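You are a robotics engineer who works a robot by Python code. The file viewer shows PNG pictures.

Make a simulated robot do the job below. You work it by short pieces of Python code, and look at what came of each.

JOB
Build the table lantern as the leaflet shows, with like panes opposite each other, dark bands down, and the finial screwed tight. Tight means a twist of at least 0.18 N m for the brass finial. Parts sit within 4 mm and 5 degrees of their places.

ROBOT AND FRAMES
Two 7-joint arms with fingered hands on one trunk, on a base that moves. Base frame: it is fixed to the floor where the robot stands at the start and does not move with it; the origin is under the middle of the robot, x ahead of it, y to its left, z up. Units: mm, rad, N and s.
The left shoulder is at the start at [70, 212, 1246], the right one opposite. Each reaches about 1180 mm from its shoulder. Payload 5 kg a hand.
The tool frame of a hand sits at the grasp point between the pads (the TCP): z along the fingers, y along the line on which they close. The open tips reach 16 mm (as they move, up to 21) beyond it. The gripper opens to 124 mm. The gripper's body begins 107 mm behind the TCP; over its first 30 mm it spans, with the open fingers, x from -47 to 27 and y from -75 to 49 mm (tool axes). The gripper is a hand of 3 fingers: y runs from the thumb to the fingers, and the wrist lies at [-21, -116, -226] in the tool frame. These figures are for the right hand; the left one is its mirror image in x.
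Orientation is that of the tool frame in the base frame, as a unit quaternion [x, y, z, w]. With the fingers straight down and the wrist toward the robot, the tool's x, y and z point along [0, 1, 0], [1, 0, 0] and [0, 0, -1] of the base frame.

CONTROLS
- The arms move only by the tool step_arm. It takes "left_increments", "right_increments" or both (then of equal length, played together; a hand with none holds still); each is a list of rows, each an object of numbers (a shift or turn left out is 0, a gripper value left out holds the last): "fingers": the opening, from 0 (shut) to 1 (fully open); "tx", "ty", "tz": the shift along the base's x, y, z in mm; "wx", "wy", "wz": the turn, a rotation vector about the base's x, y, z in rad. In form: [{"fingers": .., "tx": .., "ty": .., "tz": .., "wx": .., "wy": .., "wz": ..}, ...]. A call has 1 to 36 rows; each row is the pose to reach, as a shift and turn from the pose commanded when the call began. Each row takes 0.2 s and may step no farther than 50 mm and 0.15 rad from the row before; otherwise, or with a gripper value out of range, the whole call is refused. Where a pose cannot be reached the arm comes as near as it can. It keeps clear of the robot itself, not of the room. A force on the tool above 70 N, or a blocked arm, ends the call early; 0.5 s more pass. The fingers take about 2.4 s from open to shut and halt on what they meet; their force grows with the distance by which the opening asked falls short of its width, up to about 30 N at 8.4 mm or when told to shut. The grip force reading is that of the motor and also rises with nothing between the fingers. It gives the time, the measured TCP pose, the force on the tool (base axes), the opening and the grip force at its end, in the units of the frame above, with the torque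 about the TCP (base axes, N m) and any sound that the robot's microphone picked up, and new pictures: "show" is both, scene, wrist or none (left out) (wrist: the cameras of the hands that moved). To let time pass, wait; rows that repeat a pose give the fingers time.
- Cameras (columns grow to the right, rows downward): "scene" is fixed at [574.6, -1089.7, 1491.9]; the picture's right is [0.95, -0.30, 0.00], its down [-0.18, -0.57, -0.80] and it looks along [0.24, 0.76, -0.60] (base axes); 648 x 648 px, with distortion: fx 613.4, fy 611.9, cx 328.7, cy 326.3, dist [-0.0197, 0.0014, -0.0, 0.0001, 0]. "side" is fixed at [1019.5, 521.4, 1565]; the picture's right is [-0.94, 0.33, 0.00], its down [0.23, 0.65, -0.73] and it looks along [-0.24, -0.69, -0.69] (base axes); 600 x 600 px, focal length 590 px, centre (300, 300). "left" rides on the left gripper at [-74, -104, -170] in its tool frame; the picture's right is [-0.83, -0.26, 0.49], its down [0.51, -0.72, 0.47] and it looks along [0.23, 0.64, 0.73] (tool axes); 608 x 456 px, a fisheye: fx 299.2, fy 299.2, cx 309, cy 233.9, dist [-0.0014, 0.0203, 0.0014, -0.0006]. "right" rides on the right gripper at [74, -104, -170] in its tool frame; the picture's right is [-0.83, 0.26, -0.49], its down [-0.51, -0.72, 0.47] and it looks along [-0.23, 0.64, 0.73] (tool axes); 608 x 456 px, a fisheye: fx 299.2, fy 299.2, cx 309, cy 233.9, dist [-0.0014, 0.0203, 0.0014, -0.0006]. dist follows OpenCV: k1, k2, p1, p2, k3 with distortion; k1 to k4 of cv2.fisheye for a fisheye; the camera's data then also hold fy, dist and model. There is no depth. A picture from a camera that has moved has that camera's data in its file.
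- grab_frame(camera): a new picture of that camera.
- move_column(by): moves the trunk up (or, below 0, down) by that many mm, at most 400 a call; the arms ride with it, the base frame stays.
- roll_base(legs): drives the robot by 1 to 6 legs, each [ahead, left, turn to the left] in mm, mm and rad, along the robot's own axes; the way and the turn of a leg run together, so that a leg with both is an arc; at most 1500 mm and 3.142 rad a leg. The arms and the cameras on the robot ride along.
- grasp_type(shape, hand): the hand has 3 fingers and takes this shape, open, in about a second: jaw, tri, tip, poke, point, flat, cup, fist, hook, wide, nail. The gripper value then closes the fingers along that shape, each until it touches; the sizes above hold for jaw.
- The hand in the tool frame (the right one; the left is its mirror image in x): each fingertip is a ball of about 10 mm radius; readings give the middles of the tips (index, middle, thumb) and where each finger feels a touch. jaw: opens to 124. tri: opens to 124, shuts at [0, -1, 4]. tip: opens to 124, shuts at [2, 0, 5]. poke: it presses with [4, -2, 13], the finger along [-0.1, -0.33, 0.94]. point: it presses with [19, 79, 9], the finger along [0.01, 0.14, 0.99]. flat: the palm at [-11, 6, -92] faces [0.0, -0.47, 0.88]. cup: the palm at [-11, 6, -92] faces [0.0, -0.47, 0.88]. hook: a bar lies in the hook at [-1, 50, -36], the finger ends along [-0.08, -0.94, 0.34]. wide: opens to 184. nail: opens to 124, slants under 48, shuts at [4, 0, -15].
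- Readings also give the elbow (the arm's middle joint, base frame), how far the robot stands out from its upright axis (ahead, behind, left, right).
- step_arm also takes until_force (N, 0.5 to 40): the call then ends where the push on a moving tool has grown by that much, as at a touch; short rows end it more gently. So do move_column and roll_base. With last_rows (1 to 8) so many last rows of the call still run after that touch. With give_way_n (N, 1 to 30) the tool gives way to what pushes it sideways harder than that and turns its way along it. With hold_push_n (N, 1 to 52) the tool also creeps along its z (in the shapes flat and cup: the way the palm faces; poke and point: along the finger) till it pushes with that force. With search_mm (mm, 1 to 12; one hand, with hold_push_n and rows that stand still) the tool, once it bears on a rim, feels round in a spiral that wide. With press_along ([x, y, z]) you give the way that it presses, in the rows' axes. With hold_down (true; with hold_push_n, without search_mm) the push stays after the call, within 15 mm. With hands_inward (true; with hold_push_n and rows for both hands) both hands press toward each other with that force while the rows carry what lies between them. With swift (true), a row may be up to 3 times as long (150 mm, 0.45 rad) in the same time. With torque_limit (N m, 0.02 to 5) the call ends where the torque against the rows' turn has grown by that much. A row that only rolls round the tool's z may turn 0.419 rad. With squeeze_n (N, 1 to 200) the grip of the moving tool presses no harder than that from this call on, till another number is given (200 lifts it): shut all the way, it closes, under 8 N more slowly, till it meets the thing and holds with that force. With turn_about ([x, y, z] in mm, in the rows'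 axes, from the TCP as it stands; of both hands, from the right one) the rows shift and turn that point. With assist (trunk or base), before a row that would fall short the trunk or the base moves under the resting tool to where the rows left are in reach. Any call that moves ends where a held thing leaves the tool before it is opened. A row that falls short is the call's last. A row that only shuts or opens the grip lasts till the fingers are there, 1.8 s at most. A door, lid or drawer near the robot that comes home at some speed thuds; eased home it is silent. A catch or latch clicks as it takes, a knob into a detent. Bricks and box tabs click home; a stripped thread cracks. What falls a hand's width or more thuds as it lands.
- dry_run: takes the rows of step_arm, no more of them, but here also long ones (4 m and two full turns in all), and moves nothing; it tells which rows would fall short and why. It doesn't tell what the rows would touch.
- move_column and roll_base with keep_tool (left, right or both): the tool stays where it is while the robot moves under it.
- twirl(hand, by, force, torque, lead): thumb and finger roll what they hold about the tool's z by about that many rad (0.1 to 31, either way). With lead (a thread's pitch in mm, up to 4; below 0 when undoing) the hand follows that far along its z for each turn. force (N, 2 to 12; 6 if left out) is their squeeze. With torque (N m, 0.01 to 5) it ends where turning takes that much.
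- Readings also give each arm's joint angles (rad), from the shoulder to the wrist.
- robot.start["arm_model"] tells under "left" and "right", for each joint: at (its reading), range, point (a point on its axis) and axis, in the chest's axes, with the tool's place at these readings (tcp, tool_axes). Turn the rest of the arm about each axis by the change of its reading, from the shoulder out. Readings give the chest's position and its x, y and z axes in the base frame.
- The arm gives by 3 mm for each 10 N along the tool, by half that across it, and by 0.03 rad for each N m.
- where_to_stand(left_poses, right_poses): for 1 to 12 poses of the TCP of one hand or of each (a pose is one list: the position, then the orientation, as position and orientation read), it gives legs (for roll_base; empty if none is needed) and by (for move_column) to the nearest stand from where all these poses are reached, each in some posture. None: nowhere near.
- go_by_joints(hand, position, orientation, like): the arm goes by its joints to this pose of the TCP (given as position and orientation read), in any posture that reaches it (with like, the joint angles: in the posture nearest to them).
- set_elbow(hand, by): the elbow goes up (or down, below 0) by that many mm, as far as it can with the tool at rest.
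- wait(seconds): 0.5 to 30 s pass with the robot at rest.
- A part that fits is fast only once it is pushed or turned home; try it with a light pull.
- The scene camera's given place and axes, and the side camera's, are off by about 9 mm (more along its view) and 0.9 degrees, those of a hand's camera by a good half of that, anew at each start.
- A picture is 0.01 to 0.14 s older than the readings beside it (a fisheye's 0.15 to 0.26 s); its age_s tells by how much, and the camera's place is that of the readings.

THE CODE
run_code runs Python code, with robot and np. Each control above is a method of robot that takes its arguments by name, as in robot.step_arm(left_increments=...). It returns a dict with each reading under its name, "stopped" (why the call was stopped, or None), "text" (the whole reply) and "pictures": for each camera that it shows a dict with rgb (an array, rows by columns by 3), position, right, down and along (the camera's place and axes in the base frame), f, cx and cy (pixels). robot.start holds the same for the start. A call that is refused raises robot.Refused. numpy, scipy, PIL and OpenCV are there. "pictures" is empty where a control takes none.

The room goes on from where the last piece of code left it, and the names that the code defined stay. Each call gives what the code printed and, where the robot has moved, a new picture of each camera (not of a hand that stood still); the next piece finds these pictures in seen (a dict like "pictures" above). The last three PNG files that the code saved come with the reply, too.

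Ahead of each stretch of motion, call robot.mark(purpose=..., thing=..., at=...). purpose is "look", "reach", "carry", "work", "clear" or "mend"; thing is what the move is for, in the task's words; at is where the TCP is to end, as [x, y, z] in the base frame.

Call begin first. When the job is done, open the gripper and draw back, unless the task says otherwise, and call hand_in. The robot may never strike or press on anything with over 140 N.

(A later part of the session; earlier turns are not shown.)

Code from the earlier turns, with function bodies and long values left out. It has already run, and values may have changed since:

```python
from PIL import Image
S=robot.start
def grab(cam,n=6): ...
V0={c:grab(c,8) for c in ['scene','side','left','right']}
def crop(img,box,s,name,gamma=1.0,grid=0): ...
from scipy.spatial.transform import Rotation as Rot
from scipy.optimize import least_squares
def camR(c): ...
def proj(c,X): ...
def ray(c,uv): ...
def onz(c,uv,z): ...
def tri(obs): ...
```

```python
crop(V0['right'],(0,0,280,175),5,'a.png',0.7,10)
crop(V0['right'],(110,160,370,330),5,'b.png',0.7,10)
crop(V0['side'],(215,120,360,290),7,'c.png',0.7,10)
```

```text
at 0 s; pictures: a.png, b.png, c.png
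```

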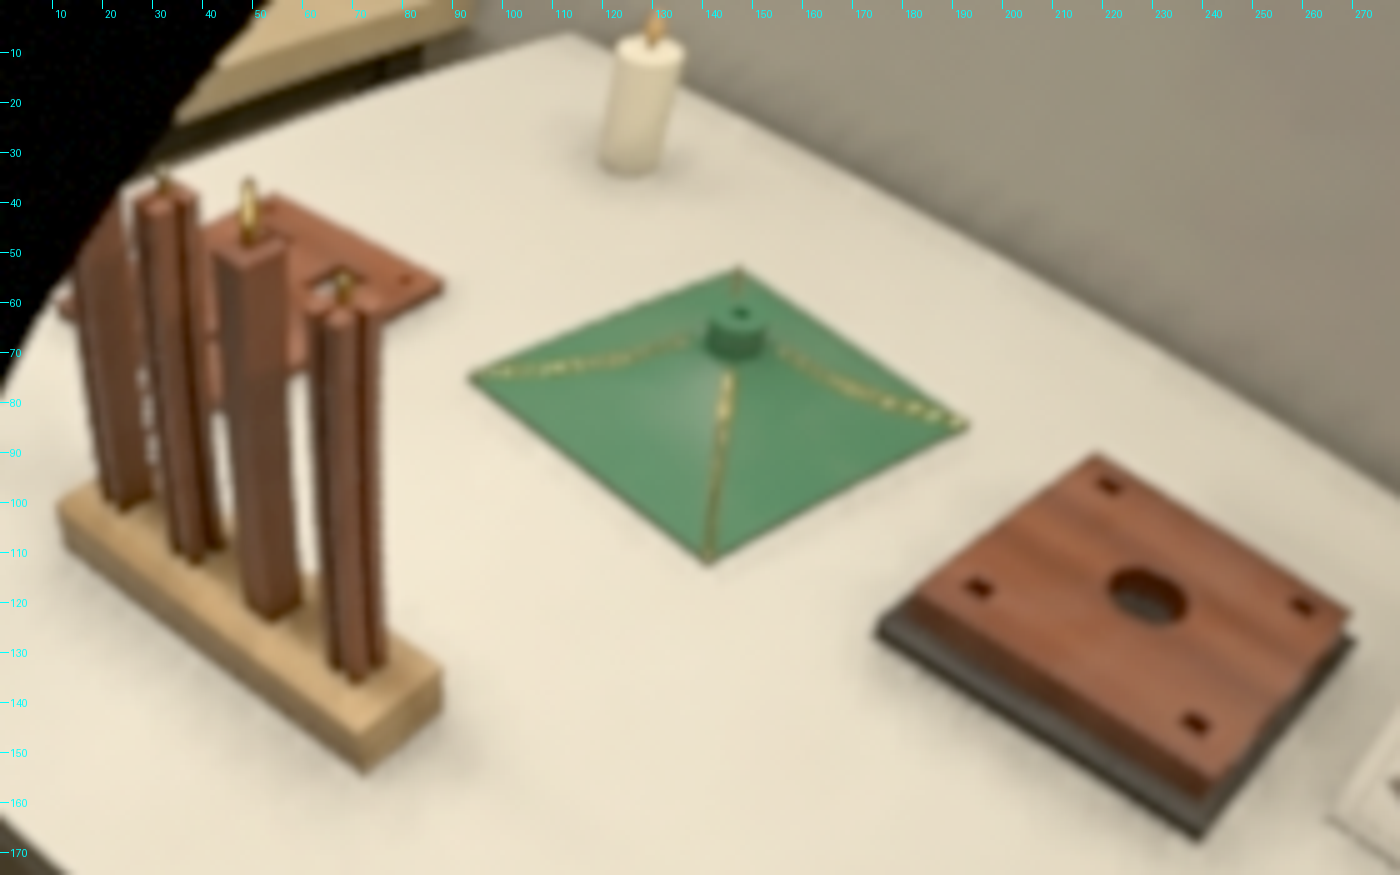

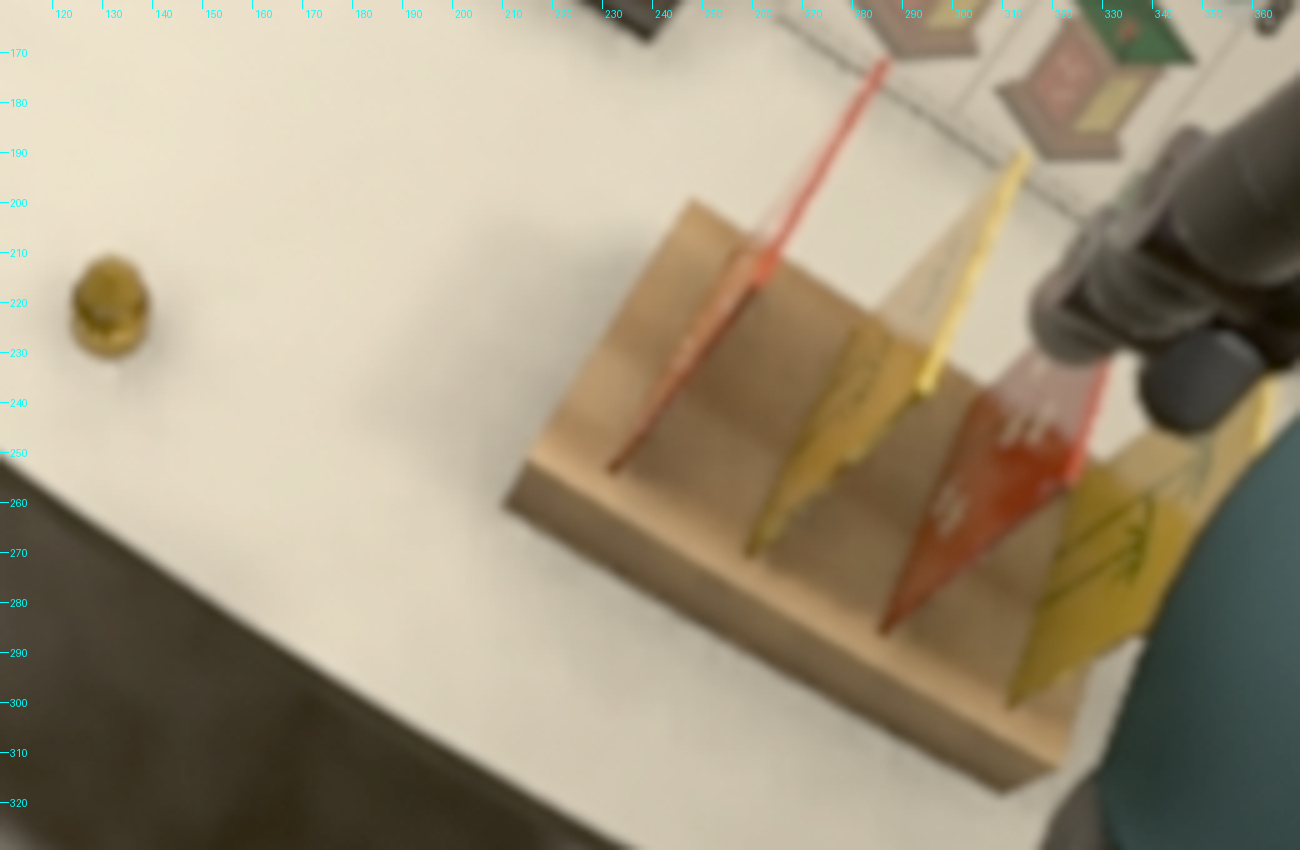

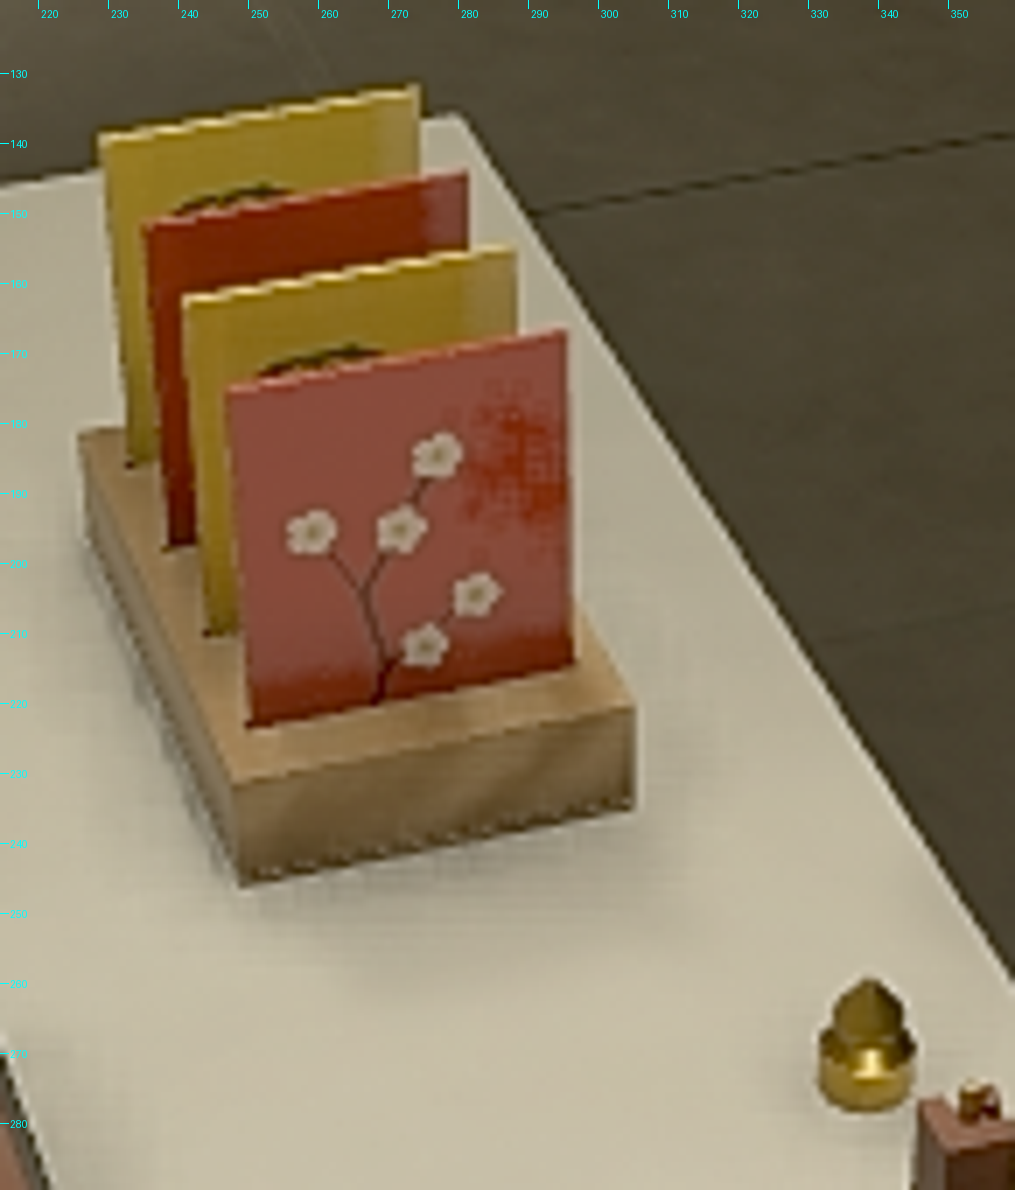

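```python
VIEWS={'side0':('side',V0['side']),'scene0':('scene',V0['scene']),'left0':('left',V0['left']),'right0':('right',V0['right'])}
OBS=[]
def add(view,box,s,d,w=1.0):
    for k,(X,Y) in d.items():
        OBS.append((view,k,np.array([box[0]+X/s-0.5,box[1]+Y/s-0.5]),w))
add('side0',(115,250),9,dict(hFR=(242,281),hNR=(767,170),hNL=(878,510),hFL=(318,638),hC=(553,393),bFR=(133,240),bNR=(842,94),bNL=(1007,556),bFL=(228,738),tbFL=(210,882),tbNL=(1070,682)))
add('scene0',(335,295),9,dict(hNL=(273,273),hFL=(776,174),hFR=(1013,492),hNR=(477,606),hC=(635,380),bNL=(146,238),bFL=(826,104),bNR=(415,705),tbNR=(388,857)))
add('left0',(435,55),9,dict(hFL=(196,351),hFR=(526,170),hNR=(845,369),hNL=(494,573),hC=(514,357),bFL=(83,355),bFR=(529,109),bNR=(973,384),bNL=(486,670),tbNL=(488,803)))
add('right0',(0,0),5,dict(hFL=(1110,485),hFR=(1302,606),hNR=(1195,723),hNL=(979,588),hC=(1148,597),bFL=(1096,452),bFR=(1354,612),tbNR=(1198,843),rNL=(468,377),rFL=(739,266),rFR=(970,424),rNR=(708,563),rH=(741,313),phFR=(405,279),cT=(650,52)))
add('side0',(245,450),8,dict(phFR=(185,369),phNR=(771,160),phNL=(1050,725),phFL=(416,979),pFR=(76,328),pNR=(812,66),pNL=(1176,780),pFL=(362,1108),stud=(612,370)))
add('scene0',(205,185),6,dict(phNL=(293,274),phFL=(556,227),phFR=(645,349),phNR=(366,401),pNL=(249,267),pFL=(580,207),pFR=(694,365),pNR=(342,430),stud=(458,178),rNL=(636,476),rFL=(1105,424),rFR=(1249,683),rNR=(727,750),rH=(931,462),cT=(1086,94),P4=(96,72),P3=(122,127),P2=(148,193),P1=(174,265)))
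add('left0',(265,110),6,dict(phFL=(127,829),phFR=(402,653),phNR=(532,910),phNL=(217,1098),pFL=(86,822),pFR=(428,599),pNR=(605,928),pNL=(200,1162),stud=(226,784),rFL=(513,252),rFR=(932,44),rNR=(1165,350),rNL=(659,595),rH=(769,197),cT=(110,258)))
add('side0',(90,230),3,dict(rFR=(165,432),rNR=(487,380),rNL=(543,648),rFL=(176,715),rH=(333,478),cT=(87,927)))
add('side0',(320,255),7,dict(P1=(238,142),P2=(327,297),P3=(428,458),P4=(537,633)))
add('left0',(350,150),7,dict(P1=(953,135),P2=(693,287),P3=(411,458),P4=(124,622)))
add('scene0',(240,350),6,dict(g1N=(139,152),g1F=(567,65),g2N=(186,297),g2F=(634,204),g3N=(240,449),g3F=(704,343),g4N=(301,639),g4F=(795,526),kNL=(104,440),kNR=(303,1108),tkNR=(312,1216)))
add('side0',(215,120),7,dict(g1F=(225,388),g1N=(567,330),g2F=(182,298),g2N=(516,246),g3F=(143,223),g3N=(468,172),g4F=(98,135),g4N=(420,87),kFL=(234,782),kNL=(636,705),tkNL=(635,808)))
add('right0',(110,160),5,dict(g1F=(886,60),g1N=(762,283),g2F=(1026,151),g2N=(925,390),g3N=(1072,482),kFL=(693,198),kNL=(528,455),kNR=(1060,765),tkNL=(502,505),tkNR=(1003,796)))
CORR={c:np.zeros(6) for c in ['side','scene','left','right']}
def fix(cam,pic,corr=None):
    x=CORR[cam] if corr is None else corr
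    R=camR(pic); q={k:v for k,v in pic.items()}
    q['R']=Rot.from_rotvec(x[3:6]).as_matrix()@R
    q['position']=np.array(pic['position'])+R.T@x[:3]
    if len(x)>6:
        q['R']=q['R']@Rot.from_rotvec(x[9:12]).as_matrix(); q['position']=q['position']+x[6:9]
    return q
LEVEL=[['hFR','hNR','hNL','hFL','hC','bFR','bNR','bNL','bFL'],['phFR','phNR','phNL','phFL','pFR','pNR','pNL','pFL'],['rFR','rNR','rNL','rFL'],['P1','P2','P3','P4'],['g1N','g1F','g2N','g2F','g3N','g3F','g4N','g4F'],['tbFL','tbNL','tbNR','tkNL','tkNR'],['kNL','kNR','kFL']]
KNOWN={}
PT={}; VC={}
def BA(verbose=True,extra=None):
    from collections import defaultdict
    cnt=defaultdict(list)
    for v,k,uv,w in OBS: cnt[k].append((v,uv))
    names=[k for k in cnt if len(cnt[k])>=2 or k in KNOWN or (k in PT and any(k in g for g in LEVEL))]
    X0=[]
    for k in names:
        if k in KNOWN: X0.append(KNOWN[k][0])
        elif k in PT: X0.append(PT[k])
        else: X0.append(tri([(fix(VIEWS[v][0],VIEWS[v][1]),uv) for v,uv in cnt[k]]))
    cams=list(CORR); idx={k:i for i,k in enumerate(names)}
    hv=[v for v in VIEWS if VIEWS[v][0] in('left','right')]
    byv={v:[(idx[k],uv,w) for vv,k,uv,w in OBS if vv==v and k in idx] for v in VIEWS}
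    n0=24+6*len(hv)
    def cam_of(x,v):
        c=VIEWS[v][0]; i=cams.index(c); cr=x[6*i:6*i+6]
        if v in hv: j=24+6*hv.index(v); cr=np.r_[cr,x[j:j+6]]
        return fix(c,VIEWS[v][1],cr)
    def f(x):
        X=x[n0:].reshape(-1,3); r=[]
        for v,l in byv.items():
            if not l: continue
            p=proj(cam_of(x,v),X[[a[0] for a in l]])
            r.append(((p-np.array([a[1] for a in l]))*np.array([a[2] for a in l])[:,None]/0.35).ravel())
        for i,c in enumerate(cams):
            s=1 if c in('side','scene') else 0.55
            r.append(x[6*i:6*i+6]/(s*np.array([5,5,8,0.009,0.009,0.009])))
        r.append(x[24:n0]/np.tile([0.4,0.4,0.4,0.001,0.001,0.001],len(hv)))
        for g in LEVEL:
            z=np.array([X[idx[k],2] for k in g if k in idx]); 
            if len(z)>1: r.append((z-z.mean())/0.15)
        for k,(p,sg) in KNOWN.items():
            if k in idx: r.append((X[idx[k]]-p)/sg)
        if extra: r.append(np.array(extra({k:X[i] for k,i in idx.items()})))
        return np.concatenate(r)
    x0=np.r_[np.concatenate([CORR[c] for c in cams]),np.zeros(6*len(hv)),np.ravel(X0)]
    sc=np.r_[np.tile([1,1,1,.002,.002,.002],n0//6),np.ones(3*len(names))]
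    s=least_squares(f,x0,x_scale=sc,loss='soft_l1',f_scale=2.0,max_nfev=40)
    x=s.x
    for i,c in enumerate(cams): CORR[c]=x[6*i:6*i+6].copy()
    X=x[n0:].reshape(-1,3)
    for k,i in idx.items(): PT[k]=X[i].copy()
    for v in VIEWS: VC[v]=cam_of(x,v)
    cov=np.linalg.pinv(s.jac.T@s.jac); sd=np.sqrt(np.diag(cov))[n0:].reshape(-1,3)
    for c in cams: print(c,CORR[c][:3],np.degrees(CORR[c][3:]))
    for v,l in byv.items():
        if not l: continue
        e=proj(VC[v],X[[a[0] for a in l]])-np.array([a[1] for a in l]); n=np.linalg.norm(e,axis=1)
        print(v,'rms %.2f'%np.sqrt((n**2).mean()),[(names[a[0]],round(float(m),1)) for a,m in zip(l,n) if m>0.9], (x[24+6*hv.index(v):30+6*hv.index(v)]*[1,1,1,57.3,57.3,57.3]) if v in hv else '')
    if verbose:
        for k in names:
            if verbose is True or k in verbose: print(k,PT[k],sd[idx[k]])
BA()
```

```text
side [-6.58  3.62  3.71] [-0.11 -0.16  0.09]
scene [ 6.82 -6.82  8.25] [-0.39 -0.04 -0.97]
left [ 1.11  1.24 -0.27] [ 0.08 -0.25  0.06]
right [ 0.45  1.7  -8.81] [ 0.05 -0.31  0.47]
side0 rms 0.27 [] 
scene0 rms 0.30 [('P4', 0.9)] 
left0 rms 0.37 [] [-0.03 -0.01 -0.02  0.01 -0.01  0.  ]
right0 rms 0.30 [] [-0.06 -0.01  0.03  0.02  0.   -0.  ]
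hFR [1027.57 -359.71  831.79] [3.61 2.67 3.41]
hNR [ 917.33 -358.21  831.83] [3.22 2.5  3.4 ]
hNL [ 918.99 -247.96  831.84] [3.18 2.36 3.4 ]
hFL [1029.32 -249.55  831.81] [3.58 2.53 3.41]
hC [ 973.22 -303.93  831.78] [3.39 2.49 3.41]
bFR [1047.5  -380.4   831.79] [3.71 2.77 3.41]
bNR [ 895.99 -379.39  831.71] [3.17 2.56 3.41]
bNL [ 898.32 -227.54  831.78] [3.12 2.34 3.4 ]
bFL [1049.62 -229.35  831.73] [3.66 2.55 3.41]
tbNL [ 890.61 -220.08  800.74] [3.16 2.41 3.57]
tbNR [ 889.86 -385.59  800.72] [3.24 2.56 3.57]
rNL [901.63  40.86 802.36] [3.19 2.6  3.51]
rFL [1078.71   18.97  802.41] [3.83 2.79 3.52]
rFR [1056.86 -158.52  802.44] [3.7  2.57 3.51]
rNR [ 879.38 -136.63  802.4 ] [3.07 2.32 3.51]
rH [979.64 -58.75 849.  ] [3.4  2.5  3.37]
phFR [930.2  120.81 808.69] [3.34 2.84 3.51]
cT [1121.68  148.04  872.2 ] [4.05 3.13 3.36]
phNR [820.01 116.9  808.7 ] [3.01 2.73 3.51]
phNL [816.19 226.88 808.7 ] [3.1  3.1  3.51]
phFL [926.36 230.84 808.69] [3.42 3.19 3.51]
pFR [945.36 106.34 808.57] [3.38 2.82 3.51]
pNR [805.16 100.76 808.57] [2.97 2.67 3.51]
pNL [800.63 240.82 808.59] [3.08 3.14 3.51]
pFL [940.37 246.07 808.62] [3.48 3.25 3.51]
stud [873.24 173.18 865.62] [3.18 2.91 3.34]
P4 [728.05  62.58 982.03] [2.7  2.41 2.91]
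P3 [727.34  13.06 982.04] [2.66 2.28 2.9 ]
P2 [726.76 -37.34 982.05] [2.64 2.19 2.9 ]
P1 [725.12 -86.95 982.06] [2.62 2.13 2.9 ]
g1N [ 688.52 -460.25  951.93] [2.7  2.46 3.05]
g1F [ 788.19 -461.76  951.83] [2.91 2.54 3.05]
g2N [ 686.89 -509.93  951.93] [2.74 2.61 3.05]
g2F [ 787.08 -512.01  951.88] [2.95 2.68 3.05]
g3N [ 686.42 -556.76  951.89] [2.78 2.77 3.05]
g3F [ 786.38 -558.29  951.88] [3.   2.87 3.05]
g4N [ 684.68 -609.86  951.93] [2.85 2.98 3.05]
g4F [ 785.44 -613.16  951.91] [3.06 3.05 3.05]
kNL [ 676.73 -432.08  837.8 ] [2.69 2.42 3.42]
kNR [ 672.85 -632.35  837.76] [2.89 3.1  3.42]
tkNR [ 672.33 -633.    800.66] [2.91 3.13 3.57]
kFL [ 800.   -435.44  837.77] [2.98 2.54 3.42]
tkNL [ 676.42 -432.54  800.68] [2.74 2.46 3.57]
at 0 s; pictures: none, as the robot has not moved
```

```python
def px(box,s,X,Y): return np.array([box[0]+X/s-0.5,box[1]+Y/s-0.5])
sd,sc,lf,rt=VC['side0'],VC['scene0'],VC['left0'],VC['right0']
print('leaflet TL',tri([(sc,px((410,230),3.2,380,38)),(rt,px((250,40),5,481,50))]))
print('leaflet BL',tri([(sc,px((410,230),3.2,30,538)),(rt,px((250,40),5,78,618))]))
print('leaflet BR',onz(sc,px((410,230),3.2,520,1322),801))
print('leaflet TR',tri([(sd,(60,65)),(rt,px((250,40),5,1160,637))]))
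print('table',onz(sd,(555,567),800.7),onz(sd,(280,136),800.7),onz(sd,(38,175),800.7),onz(sc,(398,195),800.7))
print('finial',tri([(sd,px((215,120),7,869,979)),(sc,(228,368.5))]), onz(rt,px((110,160),5,110,322),806))
# post corners
b=(320,255);bl=(350,150)
print('P4 top corners',tri([(sd,px(b,7,594,684)),(lf,px(bl,7,116,712))]),tri([(sd,px(b,7,506,706)),(lf,px(bl,7,73,636))]),tri([(sd,px(b,7,471,648)),(lf,px(bl,7,166,586))]),tri([(sd,px(b,7,556,623)),(lf,px(bl,7,213,660))]))
print('P4 bottom',tri([(sd,px(b,7,512,1152)),(lf,px(bl,7,346,1020))]))
print('rack',tri([(sd,px(b,7,596,1205)),(lf,px(bl,7,312,1103))]),tri([(sd,px(b,7,407,1252)),(lf,px(bl,7,229,941))]))
zb=PT['hC'][2]
print('hole',[onz(sd,px((115,250),9,*p),zb) for p in [(278,627),(349,610),(357,652),(288,668)]])
print('cand hole',np.linalg.norm(onz(sd,px((115,250),9,452,403),zb)-onz(sd,px((115,250),9,655,382),zb)))
print('cand',np.linalg.norm(onz(sd,px((90,230),3,38,935),872)-onz(sd,px((90,230),3,136,918),872)))
def Q(yaw,tilt=0.0):
    R0=np.array([[0,1,0],[1,0,0],[0,0,-1.]]).T
    return Rot.from_euler('z',yaw,degrees=True)*Rot.from_matrix(R0)*Rot.from_euler('x',tilt,degrees=True)
def pose(p,yaw,tilt=0): return list(map(float,p))+list(map(float,Q(yaw,tilt).as_quat()))
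RP=[pose([726,-87,955],0),pose([728,63,955],0),pose([1028,-360,965],0),pose([1029,-250,965],0),pose([919,-248,965],90),pose([738,-461,935],90),pose([735,-611,935],90),pose([1028,-305,1100],0),pose([973,-249,960],90),pose([973,-359,1100],90),pose([690,-270,812],0),pose([973,-304,1040],0)]
LP=[pose([1122,148,860],0),pose([973,-304,875],0),pose([873,173,820],0),pose([973,-304,1000],0),pose([980,-59,842],-7),pose([973,-304,1080],0)]
print(robot.where_to_stand(right_poses=RP)['text'])
print(robot.where_to_stand(left_poses=LP,right_poses=RP)['text'])
print(robot.where_to_stand(right_poses=LP)['text'])
crop(V0['scene'],(205,355,255,400),16,'a.png',0.7,10)
crop(V0['side'],(90,510,160,590),12,'b.png',0.7,10)
crop(V0['side'],(135,345,280,480),8,'c.png',0.7,10)
```

```text
leaflet TL [1096.28 -427.41 1064.5 ]
leaflet BL [ 946.05 -425.51  801.24]
leaflet BR [ 938.35 -844.96  801.  ]
leaflet TR [1088.62 -847.7  1062.89]
table [613.42 330.47 800.7 ] [ 592.24 -865.67  800.7 ] [1207.03 -870.46  800.7 ] [1227.74  310.27  800.7 ]
finial [ 659.17 -292.03  836.16] [ 654.84 -292.24  806.  ]
P4 top corners [719.69  71.17 974.25] [737.11  71.23 973.59] [736.68  54.86 972.83] [719.25  54.43 973.91]
P4 bottom [718.67  72.23 824.66]
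rack [706.58  87.36 820.74] [749.71  87.34 823.09]
hole [array([1036.12, -255.15,  831.78]), array([1022.41, -255.31,  831.78]), array([1022.81, -243.3 ,  831.78]), array([1036.  , -243.33,  831.78])]
cand hole 40.665806875975186
cand 37.93054874938743
legs: [[225.0, -150.0, 0.0]]
by: 0.0
legs: [[225.0, -150.0, 0.0]]
by: 0.0
legs: [[225.0, 75.0, 0.0]]
by: -100.0
at 0 s; pictures: scene, side, a.png, b.png, c.png
```

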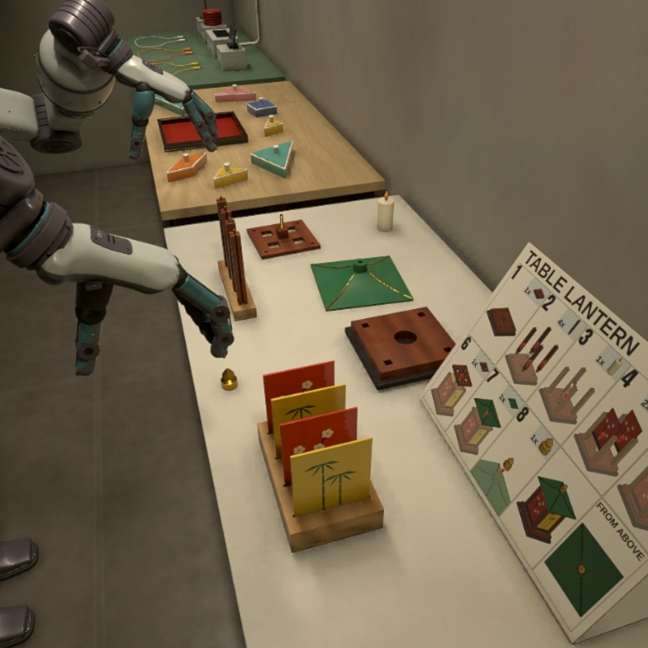

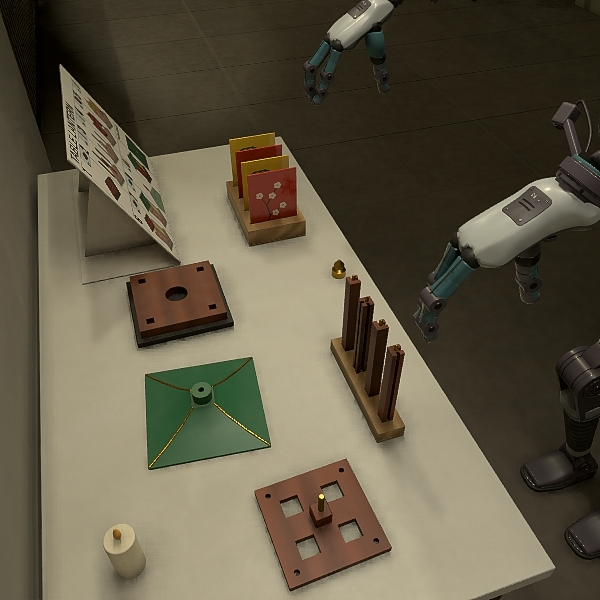

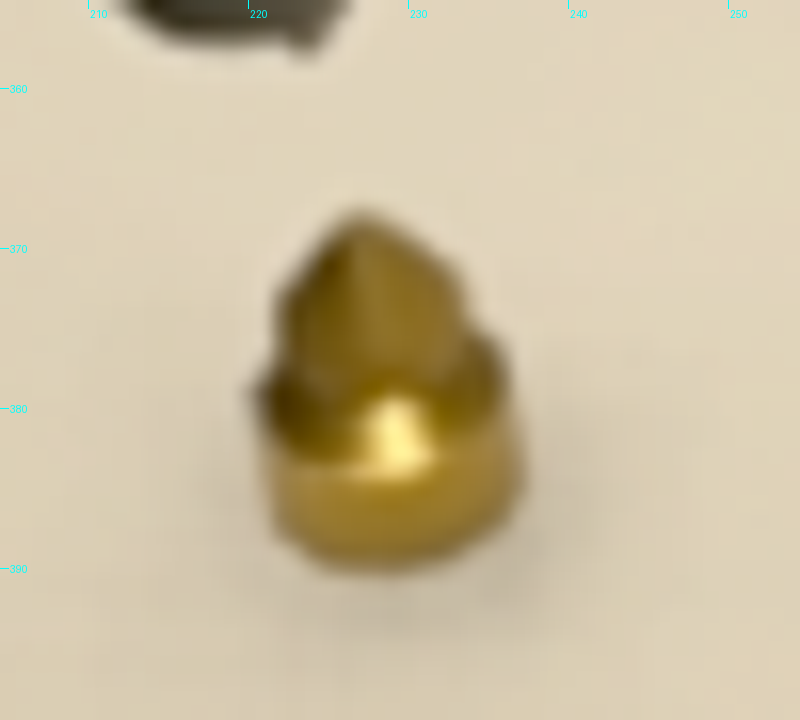

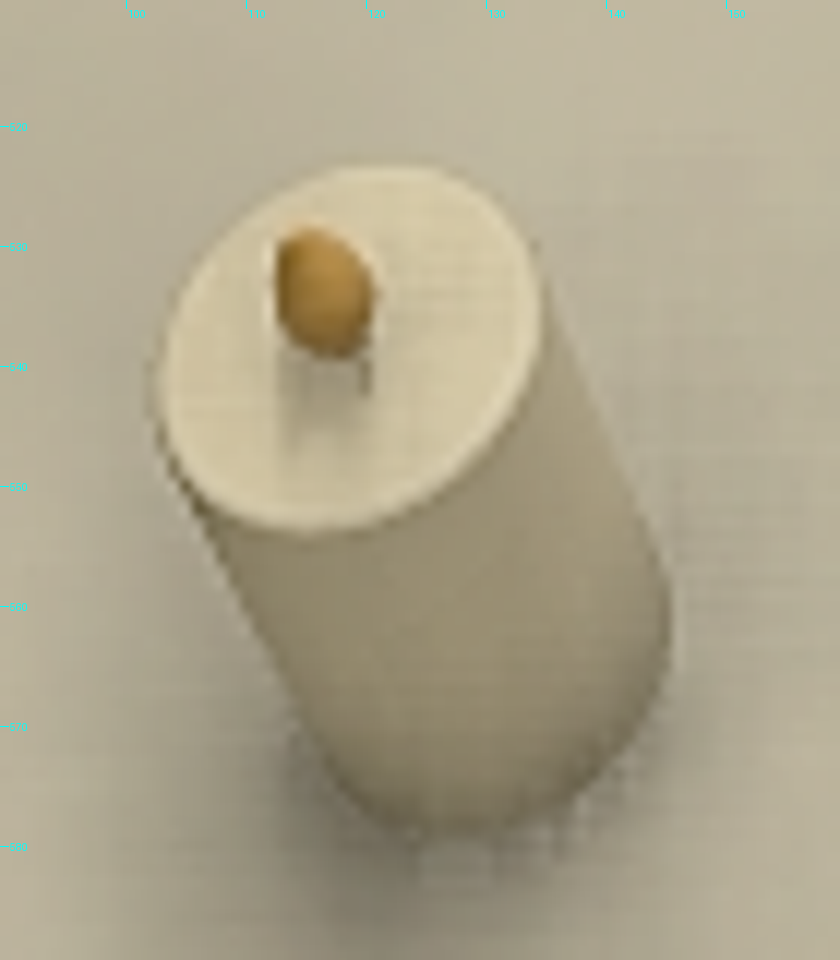

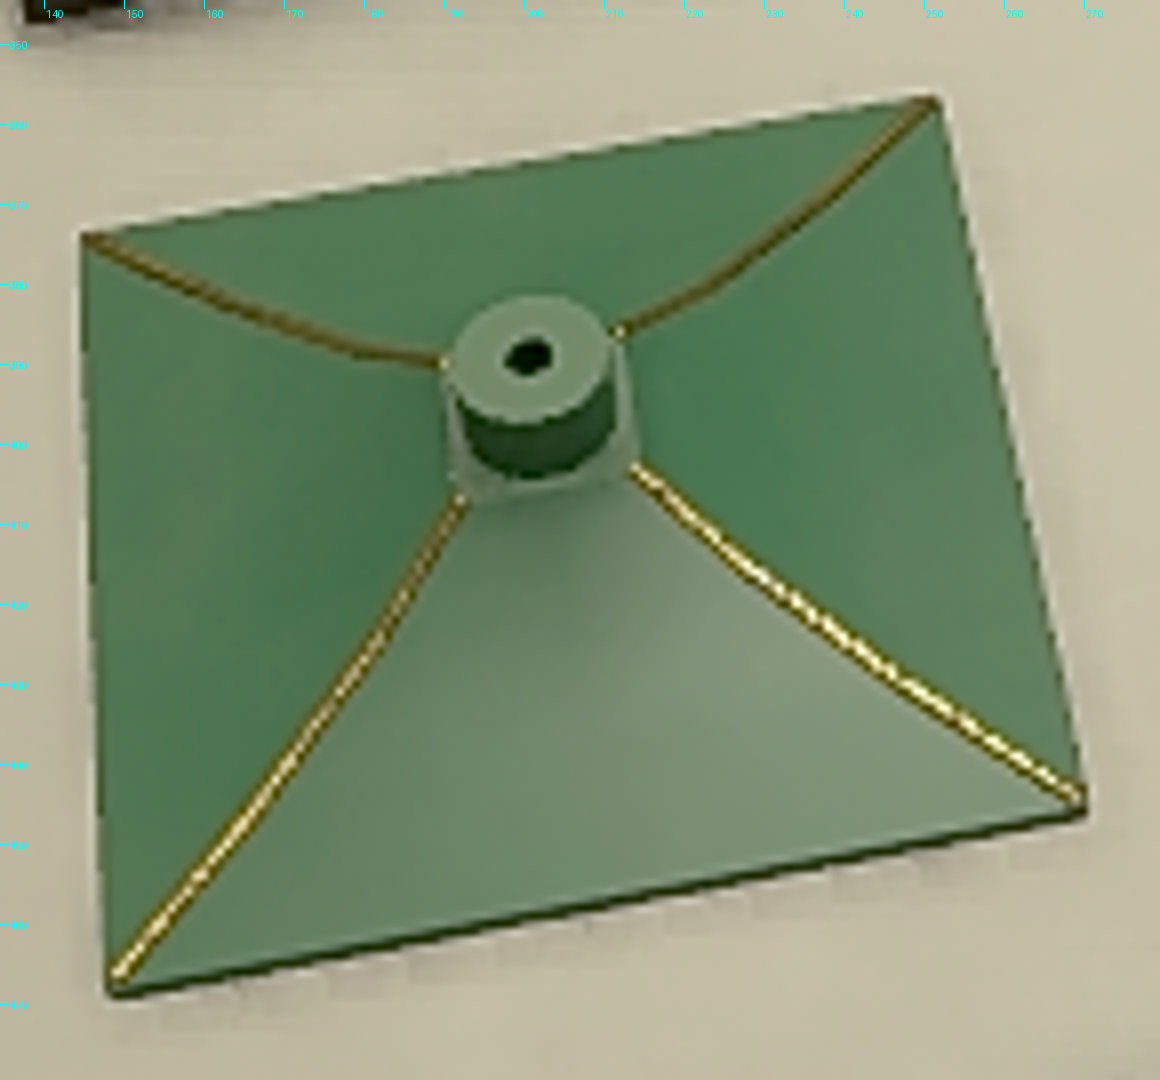

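```python
AM=S['arm_model']
def rotm(a,t):
    a=np.array(a)/np.linalg.norm(a); K=np.array([[0,-a[2],a[1]],[a[2],0,-a[0]],[-a[1],a[0],0]])
    return np.eye(3)+np.sin(t)*K+(1-np.cos(t))*K@K
def FK(h,q,ch):
    m=AM[h]; R=ch[1].copy(); t=ch[0].copy(); pts=[];ax=[]
    for i in range(7):
        p=np.array(m['point'][i]); a=np.array(m['axis'][i])
        pts.append(R@p+t); ax.append(R@a)
        Ri=rotm(a,q[i]-m['at'][i]); t=t+R@(p-Ri@p); R=R@Ri
    return R@np.array(m['tcp'])+t, R@np.array(m['tool_axes']).T, np.array(pts), np.array(ax)
def chest(r,off=(0,0,0)): return (np.array(r['chest position'])+off,np.array(r['chest axes']).T)
def IK(h,p,Rt,q0,ch,it=60,center=0.0):
    q=np.array(q0,float); lo,hi=np.array(AM[h]['range']).T
    for i in range(it):
        t,R,pts,ax=FK(h,q,ch)
        e=np.r_[(p-t)/300,Rot.from_matrix(Rt@R.T).as_rotvec()]
        if np.linalg.norm(e)<1e-3 and (center==0 or i>8): break
        J=np.vstack([np.cross(ax,t-pts).T/300,ax.T])
        W=np.ones(7)
        for k in range(2):
            Jw=J*W; Ji=Jw.T@np.linalg.inv(Jw@Jw.T+1e-3*np.eye(6)); dq=Ji@e
            if center:
                u=(q-(lo+hi)/2)/((hi-lo)/2); g=-center*u**7
                dq+=(np.eye(7)-np.linalg.pinv(J)@J)@g
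            W=np.where(((q>=hi-1e-6)&(dq>0))|((q<=lo+1e-6)&(dq<0)),0,W)
        n=np.abs(dq).max()
        q=np.clip(q+dq*min(1,0.3/max(n,1e-9)),lo,hi)
    return q,np.linalg.norm(e),pts
print(FK('right',S['right_joint angles'],chest(S))[:3])
rng=np.random.default_rng(0)
def postures(h,ps,ch,n=25):
    lo,hi=np.array(AM[h]['range']).T; out=[]
    p=np.array(ps[:3]);Rt=Rot.from_quat(ps[3:]).as_matrix()
    for i in range(n):
        q,e,pts=IK(h,p,Rt,rng.uniform(lo,hi),ch,50,0.1)
        if e<5e-3: out.append((np.minimum(q-lo,hi-q).min(),q,pts[3]))
    out.sort(key=lambda a:-a[0]); return out
import time
t0=time.time()
ch=chest(S,(225,-150,0))
for h,L in(('right',RP),('left',LP)):
    for ps in L:
        o=postures(h,ps,ch,14)
        print(h,np.array(ps[:3]),len(o))
        last=[]
        for m,q,e in o:
            if all(np.abs(q-l).max()>0.8 for l in last): print('    ',round(m,2),q,e); last.append(q)
print(time.time()-t0)
```

```text
(array([ 557.77, -504.66, 1066.67]), array([[ 0.,  1.,  0.],
       [ 1., -0., -0.],
       [-0.,  0., -1.]]), array([[  69.49, -127.4 , 1247.05],
       [  69.49, -211.1 , 1247.05],
       [  86.6 , -290.01, 1365.77],
       [ 155.76, -489.03, 1628.52],
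       [ 261.09, -517.63, 1531.83],
       [ 441.79, -525.73, 1292.08],
       [ 474.92, -525.76, 1248.17]]))
right [726. -87. 955.] 3
     0.03 [ 1.62  0.42 -1.39  2.38 -2.51  1.98 -1.49] [ 709.15 -526.16 1070.94]
     0.02 [ 1.6   0.42 -1.37  2.38  0.62 -1.99  1.63] [ 705.92 -524.47 1062.03]
right [728.  63. 955.] 6
     0.4 [ 2.32  0.01 -1.93  2.11 -2.07  1.46 -0.95] [ 757.22 -331.44 1370.34]
     0.36 [ 2.45 -0.04 -2.02  2.11  1.13 -1.33  2.26] [ 737.52 -307.25 1423.19]
     0.0 [ 0.69 -0.4  -0.82  2.11 -0.64 -2.    0.43] [ 415.04 -150.44  833.17]
right [1028. -360.  965.] 7
     0.35 [ 1.18  0.5  -0.43  1.82  0.48 -1.66  0.49] [ 598.93 -575.81  944.7 ]
     0.29 [ 2.46  0.77 -2.27  1.82  1.08 -0.82  1.31] [ 635.1  -673.69 1375.38]
     0.22 [ 2.5   0.74 -2.34  1.82 -2.04  0.78 -1.8 ] [ 637.01 -663.82 1392.78]
     0.07 [-1.08  2.25  1.41  1.82  0.98 -1.09  1.12] [ 622.47 -711.25 1251.1 ]
     0.03 [-0.5   2.53  0.57  1.82  1.13 -0.61  1.47] [ 643.9  -618.43 1451.73]
     0.01 [-0.48  2.56  0.54  1.82 -2.01  0.59 -1.65] [ 645.05 -609.31 1460.82]
right [1029. -250.  965.] 7
     0.71 [ 1.88  0.71 -1.49  1.8   0.87 -1.29  1.17] [ 676.56 -645.96 1191.59]
     0.22 [ 1.08 -0.18 -0.03  1.8  -0.18 -1.77 -0.01] [ 594.34 -274.09  882.74]
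     0.21 [ 2.51  0.52 -2.35  1.8  -2.03  0.8  -1.6 ] [ 687.16 -574.85 1421.17]
     0.01 [-0.72  2.56  0.93  1.8   1.08 -0.9   1.47] [ 687.44 -600.72 1382.58]
right [ 919. -248.  965.] 7
     0.49 [ 1.38  0.64 -0.75  1.74 -1.61  1.52  2.43] [ 625.48 -627.7  1024.4 ]
     0.49 [ 1.37  0.64 -0.74  1.74  1.53 -1.52 -0.71] [ 625.34 -626.98 1023.34]
     0.22 [-0.91  2.35  1.18  1.74  2.19 -0.84 -0.92] [ 649.71 -678.56 1303.93]
     0.17 [-0.79  2.39  1.01  1.74 -0.81  0.76  2.13] [ 653.22 -664.96 1342.86]
     0.08 [ 2.57  0.59 -2.49  1.74 -0.35  0.62  1.79] [ 661.23 -609.08 1432.01]
right [ 738. -461.  935.] 10
     0.41 [ 1.58  1.41 -1.28  2.1  -1.16  1.1   2.1 ] [ 397.52 -828.1  1208.4 ]
     0.41 [ 0.8   1.21 -0.33  2.1   1.8  -1.38 -0.95] [ 386.01 -803.93 1086.67]
     0.41 [-0.21  1.96  0.29  2.1   2.37 -0.75 -1.34] [ 441.89 -799.32 1375.24]
     0.31 [-0.13  2.25  0.02  2.1  -0.26  0.59  1.36] [ 492.16 -732.34 1477.93]
     0.12 [-1.03  1.73  1.29  2.1   2.05 -1.02 -1.09] [ 404.23 -828.16 1245.14]
     0.04 [-0.15  2.53 -0.15  2.1  -2.81 -0.6  -2.32] [ 547.06 -640.56 1544.22]
     0.02 [ 2.43 -0.38  2.21  2.1   1.47  1.63  0.  ] [ 721.53 -208.07 1403.31]
right [ 735. -611.  935.] 9
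     0.62 [ 1.75  1.56 -1.47  1.9  -0.99  1.23  1.74] [ 334.92 -839.11 1238.94]
     0.62 [ 0.14  1.71  0.03  1.9  -0.85  1.11  1.64] [ 349.43 -834.92 1298.76]
     0.62 [ 1.62  1.56 -1.34  1.9   2.15 -1.23 -1.4 ] [ 334.73 -839.12 1238.29]
     0.16 [ 2.21 -0.17  1.93  1.9   1.44  1.85 -0.11] [ 766.77 -311.9  1315.77]
     0.08 [ 0.58  0.88  0.27  1.9  -1.49  1.93  1.98] [ 363.5  -735.74  955.37]
     0.03 [-0.16  2.54 -0.42  1.9   0.4   0.88  0.58] [ 544.9  -645.5  1541.35]
right [1028. -305. 1100.] 8
     0.68 [ 2.29  0.8  -1.73  1.82  1.17 -1.22  1.11] [ 644.03 -679.04 1330.34]
     0.62 [ 2.04  0.8  -1.41  1.82 -2.08  1.39 -2.11] [ 653.71 -679.07 1254.35]
     0.32 [ 1.62  0.64 -0.83  1.82  0.8  -1.69  0.81] [ 669.15 -627.4  1109.51]
     0.02 [-0.38  2.55  0.74  1.82  1.42 -0.79  1.25] [ 618.74 -609.88 1498.38]
     0.02 [ 1.34 -0.39  0.27  1.82 -0.45 -1.91 -0.36] [ 659.96 -190.24  987.36]
right [ 973. -249.  960.] 6
     0.57 [ 1.51  0.63 -0.89  1.57  1.6  -1.44 -0.8 ] [ 653.76 -620.88 1063.64]
     0.44 [ 1.41  0.55 -0.71  1.57 -1.65  1.56  2.33] [ 650.34 -591.79 1022.66]
     0.11 [-0.86  2.46  1.06  1.57 -0.76  0.83  2.04] [ 676.79 -640.01 1326.13]
right [ 973. -359. 1100.] 7
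     0.57 [ 2.4   0.86 -1.95  1.53 -0.76  1.14  2.04] [ 614.75 -701.46 1355.63]
     0.38 [ 1.66  0.76 -0.81  1.53 -1.37  1.63  2.31] [ 644.14 -670.91 1137.67]
     0.34 [ 1.63  0.73 -0.75  1.53  1.74 -1.66 -0.83] [ 646.89 -662.77 1124.55]
     0.27 [-0.71  2.29  1.14  1.53  2.42 -1.12 -1.13] [ 614.01 -698.74 1365.78]
     0.06 [-1.1   2.26  1.72  1.53 -1.05  1.34  2.2 ] [ 624.56 -709.2  1256.  ]
     0.04 [ 2.73 -0.29  2.53  1.53  1.24  1.5   0.75] [ 669.95 -246.02 1522.7 ]
     0.02 [-0.35  2.55  0.48  1.53 -0.12  0.96  1.6 ] [ 612.35 -615.2  1501.21]
right [ 690. -270.  812.] 9
     0.01 [-1.05  2.37  0.81  2.51  0.35 -1.39  2.05] [ 656.39 -676.05 1241.46]
     0.0 [ 0.2  -0.26 -0.1   2.51 -0.24 -1.6  -0.15] [ 209.51 -232.85  792.59]
     0.0 [ 0.94  0.89 -1.09  2.51  0.21 -1.62  1.28] [ 458.98 -713.1   965.56]
     0.0 [-1.09  2.35  0.85  2.51 -2.79  1.4  -1.12] [ 650.17 -682.71 1230.95]
     0.0 [ 1.73  0.92 -1.94  2.51 -2.82  1.49 -1.37] [ 592.5  -721.78 1140.75]
right [ 973. -304. 1040.] 6
     0.53 [ 2.    0.87 -1.49  1.98  0.99 -1.35  1.16] [ 629.47 -704.48 1237.99]
     0.26 [ 1.39  0.63 -0.69  1.98 -2.46  1.75 -2.34] [ 631.23 -625.39 1030.35]
     0.04 [-0.38  2.53  0.66  1.98  1.21 -0.76  1.5 ] [ 615.54 -618.25 1494.03]
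     0.01 [-0.36  2.55  0.63  1.98 -1.93  0.74 -1.63] [ 614.7  -609.82 1503.56]
left [1122.  148.  860.] 11
     0.98 [ 1.58  0.81 -1.21  1.45  0.87 -1.03  0.7 ] [ 619.48  384.75 1103.73]
     0.58 [ 1.61  0.81 -1.25  1.45 -2.26  1.02 -2.43] [ 620.84  386.47 1110.89]
     0.33 [ 2.22  0.73 -2.24  1.45  1.16 -0.6   1.06] [ 666.34  361.54 1295.09]
     0.22 [ 1.2  -0.18  0.47  1.45 -0.2  -1.45 -0.44] [636.41  -8.15 918.01]
     0.09 [ 2.34 -0.3   2.48  1.45 -1.17 -0.58 -1.53] [ 744.48  -58.96 1360.83]
     0.07 [-0.81  2.49  0.68  1.45  1.21 -0.48  1.16] [ 680.03  333.26 1336.9 ]
     0.05 [ 1.27 -0.29  0.64  1.45  2.81  1.41  2.58] [649.08 -52.26 944.93]
     0.01 [-0.75  2.55  0.56  1.45 -1.9   0.41 -1.92] [ 688.68  311.21 1360.18]
left [ 973. -304.  875.] 2
     0.12 [ 1.46  0.19 -1.18  1.65 -2.74  1.61 -1.97] [ 702.47  120.59 1001.52]
     0.01 [ 0.91 -0.39 -0.38  1.65 -0.43 -1.6   0.32] [ 513.19 -130.71  866.19]
left [873. 173. 820.] 6
     0.42 [ 1.16  1.2  -1.03  2.1   0.64 -1.07  1.  ] [ 438.87  496.87 1104.11]
     0.36 [ 1.82  1.24 -1.8   2.1  -2.5   0.92 -1.91] [ 478.46  502.7  1198.82]
     0.11 [-1.04  1.95  1.01  2.1   0.62 -0.85  1.35] [ 499.01  496.22 1241.94]
     0.09 [-0.53  2.33  0.26  2.1  -2.77  0.61 -1.13] [ 594.72  403.37 1400.89]
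     0.01 [ 2.39 -0.39  2.5   2.1   2.5   0.94  0.97] [ 727.5   -98.16 1377.02]
left [ 973. -304. 1000.] 3
     0.23 [ 2.63 -0.   -2.34  1.7   1.37 -0.82  1.81] [ 705.1    35.71 1493.68]
     0.03 [ 1.11 -0.37 -0.42  1.7  -0.35 -1.84  0.34] [ 584.85 -124.28  913.86]
left [980. -59. 842.] 9
     0.65 [ 1.4   0.68 -1.14  1.86  0.59 -1.31  0.95] [ 617.57  339.61 1026.04]
     0.25 [ 1.27  0.63 -0.97  1.86 -2.61  1.37 -2.29] [600.86 319.6  982.36]
     0.07 [ 0.84 -0.33  0.08  1.86 -0.22 -1.57 -0.27] [494.29 -88.4  837.78]
     0.01 [-0.88  2.56  0.87  1.86  0.78 -0.82  1.61] [ 703.14  303.81 1316.45]
     0.01 [-0.88  2.56  0.87  1.86 -2.36  0.82 -1.53] [ 703.19  303.64 1316.72]
left [ 973. -304. 1080.] 4
     0.38 [ 1.99  0.25 -1.4   1.7  -2.23  1.63 -1.77] [ 766.83  145.09 1233.91]
     0.24 [ 2.73  0.03 -2.29  1.7   1.53 -0.85  1.66] [ 677.39   50.56 1535.81]
     0.09 [ 1.6   0.08 -0.92  1.7   0.46 -1.92  1.01] [ 738.53   70.4  1065.67]
9.996234893798828
at 0 s; pictures: none, as the robot has not moved
```

```python
def row(p0,R0,p,R,f=None):
    d=np.array(p,float)-p0; w=(R*R0.inv()).as_rotvec()
    r=dict(tx=float(d[0]),ty=float(d[1]),tz=float(d[2]),wx=float(w[0]),wy=float(w[1]),wz=float(w[2]))
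    if f is not None: r['fingers']=float(f)
    return r
def dry(h,wps,off=(0,0,0),st=None):
    st=st or S
    p0=np.array(st[h+'_position']);R0=Rot.from_quat(st[h+'_orientation'])
    rows=[row(p0,R0,np.array(w[0])-off,Q(*w[1:])) for w in wps]
    return robot.dry_run(**{h+'_increments':rows})
A=[([726,-87,1020],0),([726,-87,955],0),([1029,-250,1020],0),([1029,-250,962],0),([728,63,1020],0),([728,63,955],0),([1028,-360,1020],0),([1028,-360,962],0),([727,13,1020],0),([727,13,955],0),([919,-248,1020],90),([919,-248,962],90),([727,-37,955],0),([918,-358,962],0)]
B=[([738,-461,1000],90),([738,-461,935],90),([738,-461,1010],90),([1028,-305,1120],0),([1028,-305,960],0),([736,-558,1000],90),([736,-558,935],90),([918,-305,1120],0),([918,-305,960],0),([735,-611,935],90),([973,-249,1120],90),([973,-249,960],90),([973,-359,1120],90),([973,-359,960],90)]
C=[([657,-292,900],0),([657,-292,812],0),([657,-292,1060],0),([973,-304,1080],0),([973,-304,1040],0)]
D=[([1122,148,950],0),([1122,148,860],0),([1122,148,1000],0),([973,-304,1080],0),([973,-304,875],0),([973,-304,1020],0),([873,173,900],0),([873,173,820],0),([873,173,1020],0),([973,-304,1020],0),([980,-59,842],-7),([973,-304,1080],0)]
for off in [(120,-60,0),(160,-90,0),(190,-120,0)]:
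    print('=====',off)
    for h,W in (('right',A),('right',B),('right',C),('left',D)):
        try: print(h,dry(h,W,np.array(off))['text'])
        except robot.Refused as e: print('refused',e)
```

```text
===== (120, -60, 0)
right right hand would fall short: row 5, 6, 7, 9, 10, 11, 13 (row 5: joint 1, 2 at its end (1 is at the shoulder); short by 163.0 mm and 0.0 rad; another posture of the arm reaches the last pose; with assist the robot looks for a place from which the rows are in reach)
right fingertips at the last pose, as now bent (base frame): [[870.0, -289.0, 958.0], [871.0, -314.0, 957.0], [727.0, -298.0, 960.0]]
right right hand would fall short: row 4, 5, 6, 8, 9, 10 (row 4: joint 2, 7 at its end (1 is at the shoulder); short by 89.0 mm and 0.401 rad; another posture of the arm reaches the last pose; with assist the robot looks for a place from which the rows are in reach)
right fingertips at the last pose, as now bent (base frame): [[845.0, -228.0, 956.0], [870.0, -227.0, 955.0], [854.0, -371.0, 958.0]]
right every row is in reach
right fingertips at the last pose, as now bent (base frame): [[925.0, -235.0, 1036.0], [926.0, -260.0, 1035.0], [782.0, -244.0, 1038.0]]
left every row is in reach
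left fingertips at the last pose, as now bent (base frame): [[924.0, -253.0, 1077.0], [924.0, -228.0, 1076.0], [781.0, -244.0, 1079.0]]
===== (160, -90, 0)
right right hand would fall short: row 5, 6, 7, 9, 10, 11, 13 (row 5: joint 1, 2 at its end (1 is at the shoulder); short by 196.0 mm and 0.0 rad; another posture of the arm reaches the last pose; with assist the robot looks for a place from which the rows are in reach)
right fingertips at the last pose, as now bent (base frame): [[830.0, -259.0, 958.0], [831.0, -284.0, 957.0], [687.0, -268.0, 960.0]]
right right hand would fall short: row 4, 5, 6, 8, 9, 10 (row 4: joint 2, 7 at its end (1 is at the shoulder); short by 103.0 mm and 0.471 rad; another posture of the arm reaches the last pose; with assist the robot looks for a place from which the rows are in reach)
right fingertips at the last pose, as now bent (base frame): [[805.0, -198.0, 956.0], [830.0, -197.0, 955.0], [814.0, -341.0, 958.0]]
right right hand would fall short: row 1, 2, 3, 4 (row 1: joint 4 at its end (1 is at the shoulder); short by 106.0 mm and 0.0 rad; another posture of the arm reaches the last pose; with assist the robot looks for a place from which the rows are in reach)
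right fingertips at the last pose, as now bent (base frame): [[885.0, -205.0, 1036.0], [886.0, -230.0, 1035.0], [742.0, -214.0, 1038.0]]
left every row is in reach
left fingertips at the last pose, as now bent (base frame): [[884.0, -223.0, 1077.0], [884.0, -198.0, 1076.0], [741.0, -214.0, 1079.0]]
===== (190, -120, 0)
right right hand would fall short: row 1, 2, 5, 6, 7, 9, 10, 11, 13, 14 (row 1: joint 2 at its end (1 is at the shoulder); short by 17.0 mm and 0.0 rad; another posture of the arm reaches the last pose; with assist the robot looks for a place from which the rows are in reach)
right fingertips at the last pose, as now bent (base frame): [[800.0, -229.0, 958.0], [801.0, -254.0, 957.0], [657.0, -238.0, 960.0]]
right right hand would fall short: row 4, 5, 6, 8, 9, 10 (row 4: joint 2, 7 at its end (1 is at the shoulder); short by 116.0 mm and 0.541 rad; another posture of the arm reaches the last pose; with assist the robot looks for a place from which the rows are in reach)
right fingertips at the last pose, as now bent (base frame): [[775.0, -168.0, 956.0], [800.0, -167.0, 955.0], [784.0, -311.0, 958.0]]
right right hand would fall short: row 1, 2, 3, 4 (row 1: joint 4 at its end (1 is at the shoulder); short by 176.0 mm and 0.0 rad; another posture of the arm reaches the last pose; with assist the robot looks for a place from which the rows are in reach)
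right fingertips at the last pose, as now bent (base frame): [[855.0, -175.0, 1036.0], [856.0, -200.0, 1035.0], [712.0, -184.0, 1038.0]]
left every row is in reach
left fingertips at the last pose, as now bent (base frame): [[854.0, -193.0, 1077.0], [854.0, -168.0, 1076.0], [711.0, -184.0, 1079.0]]
at 0 s; pictures: scene, side
```

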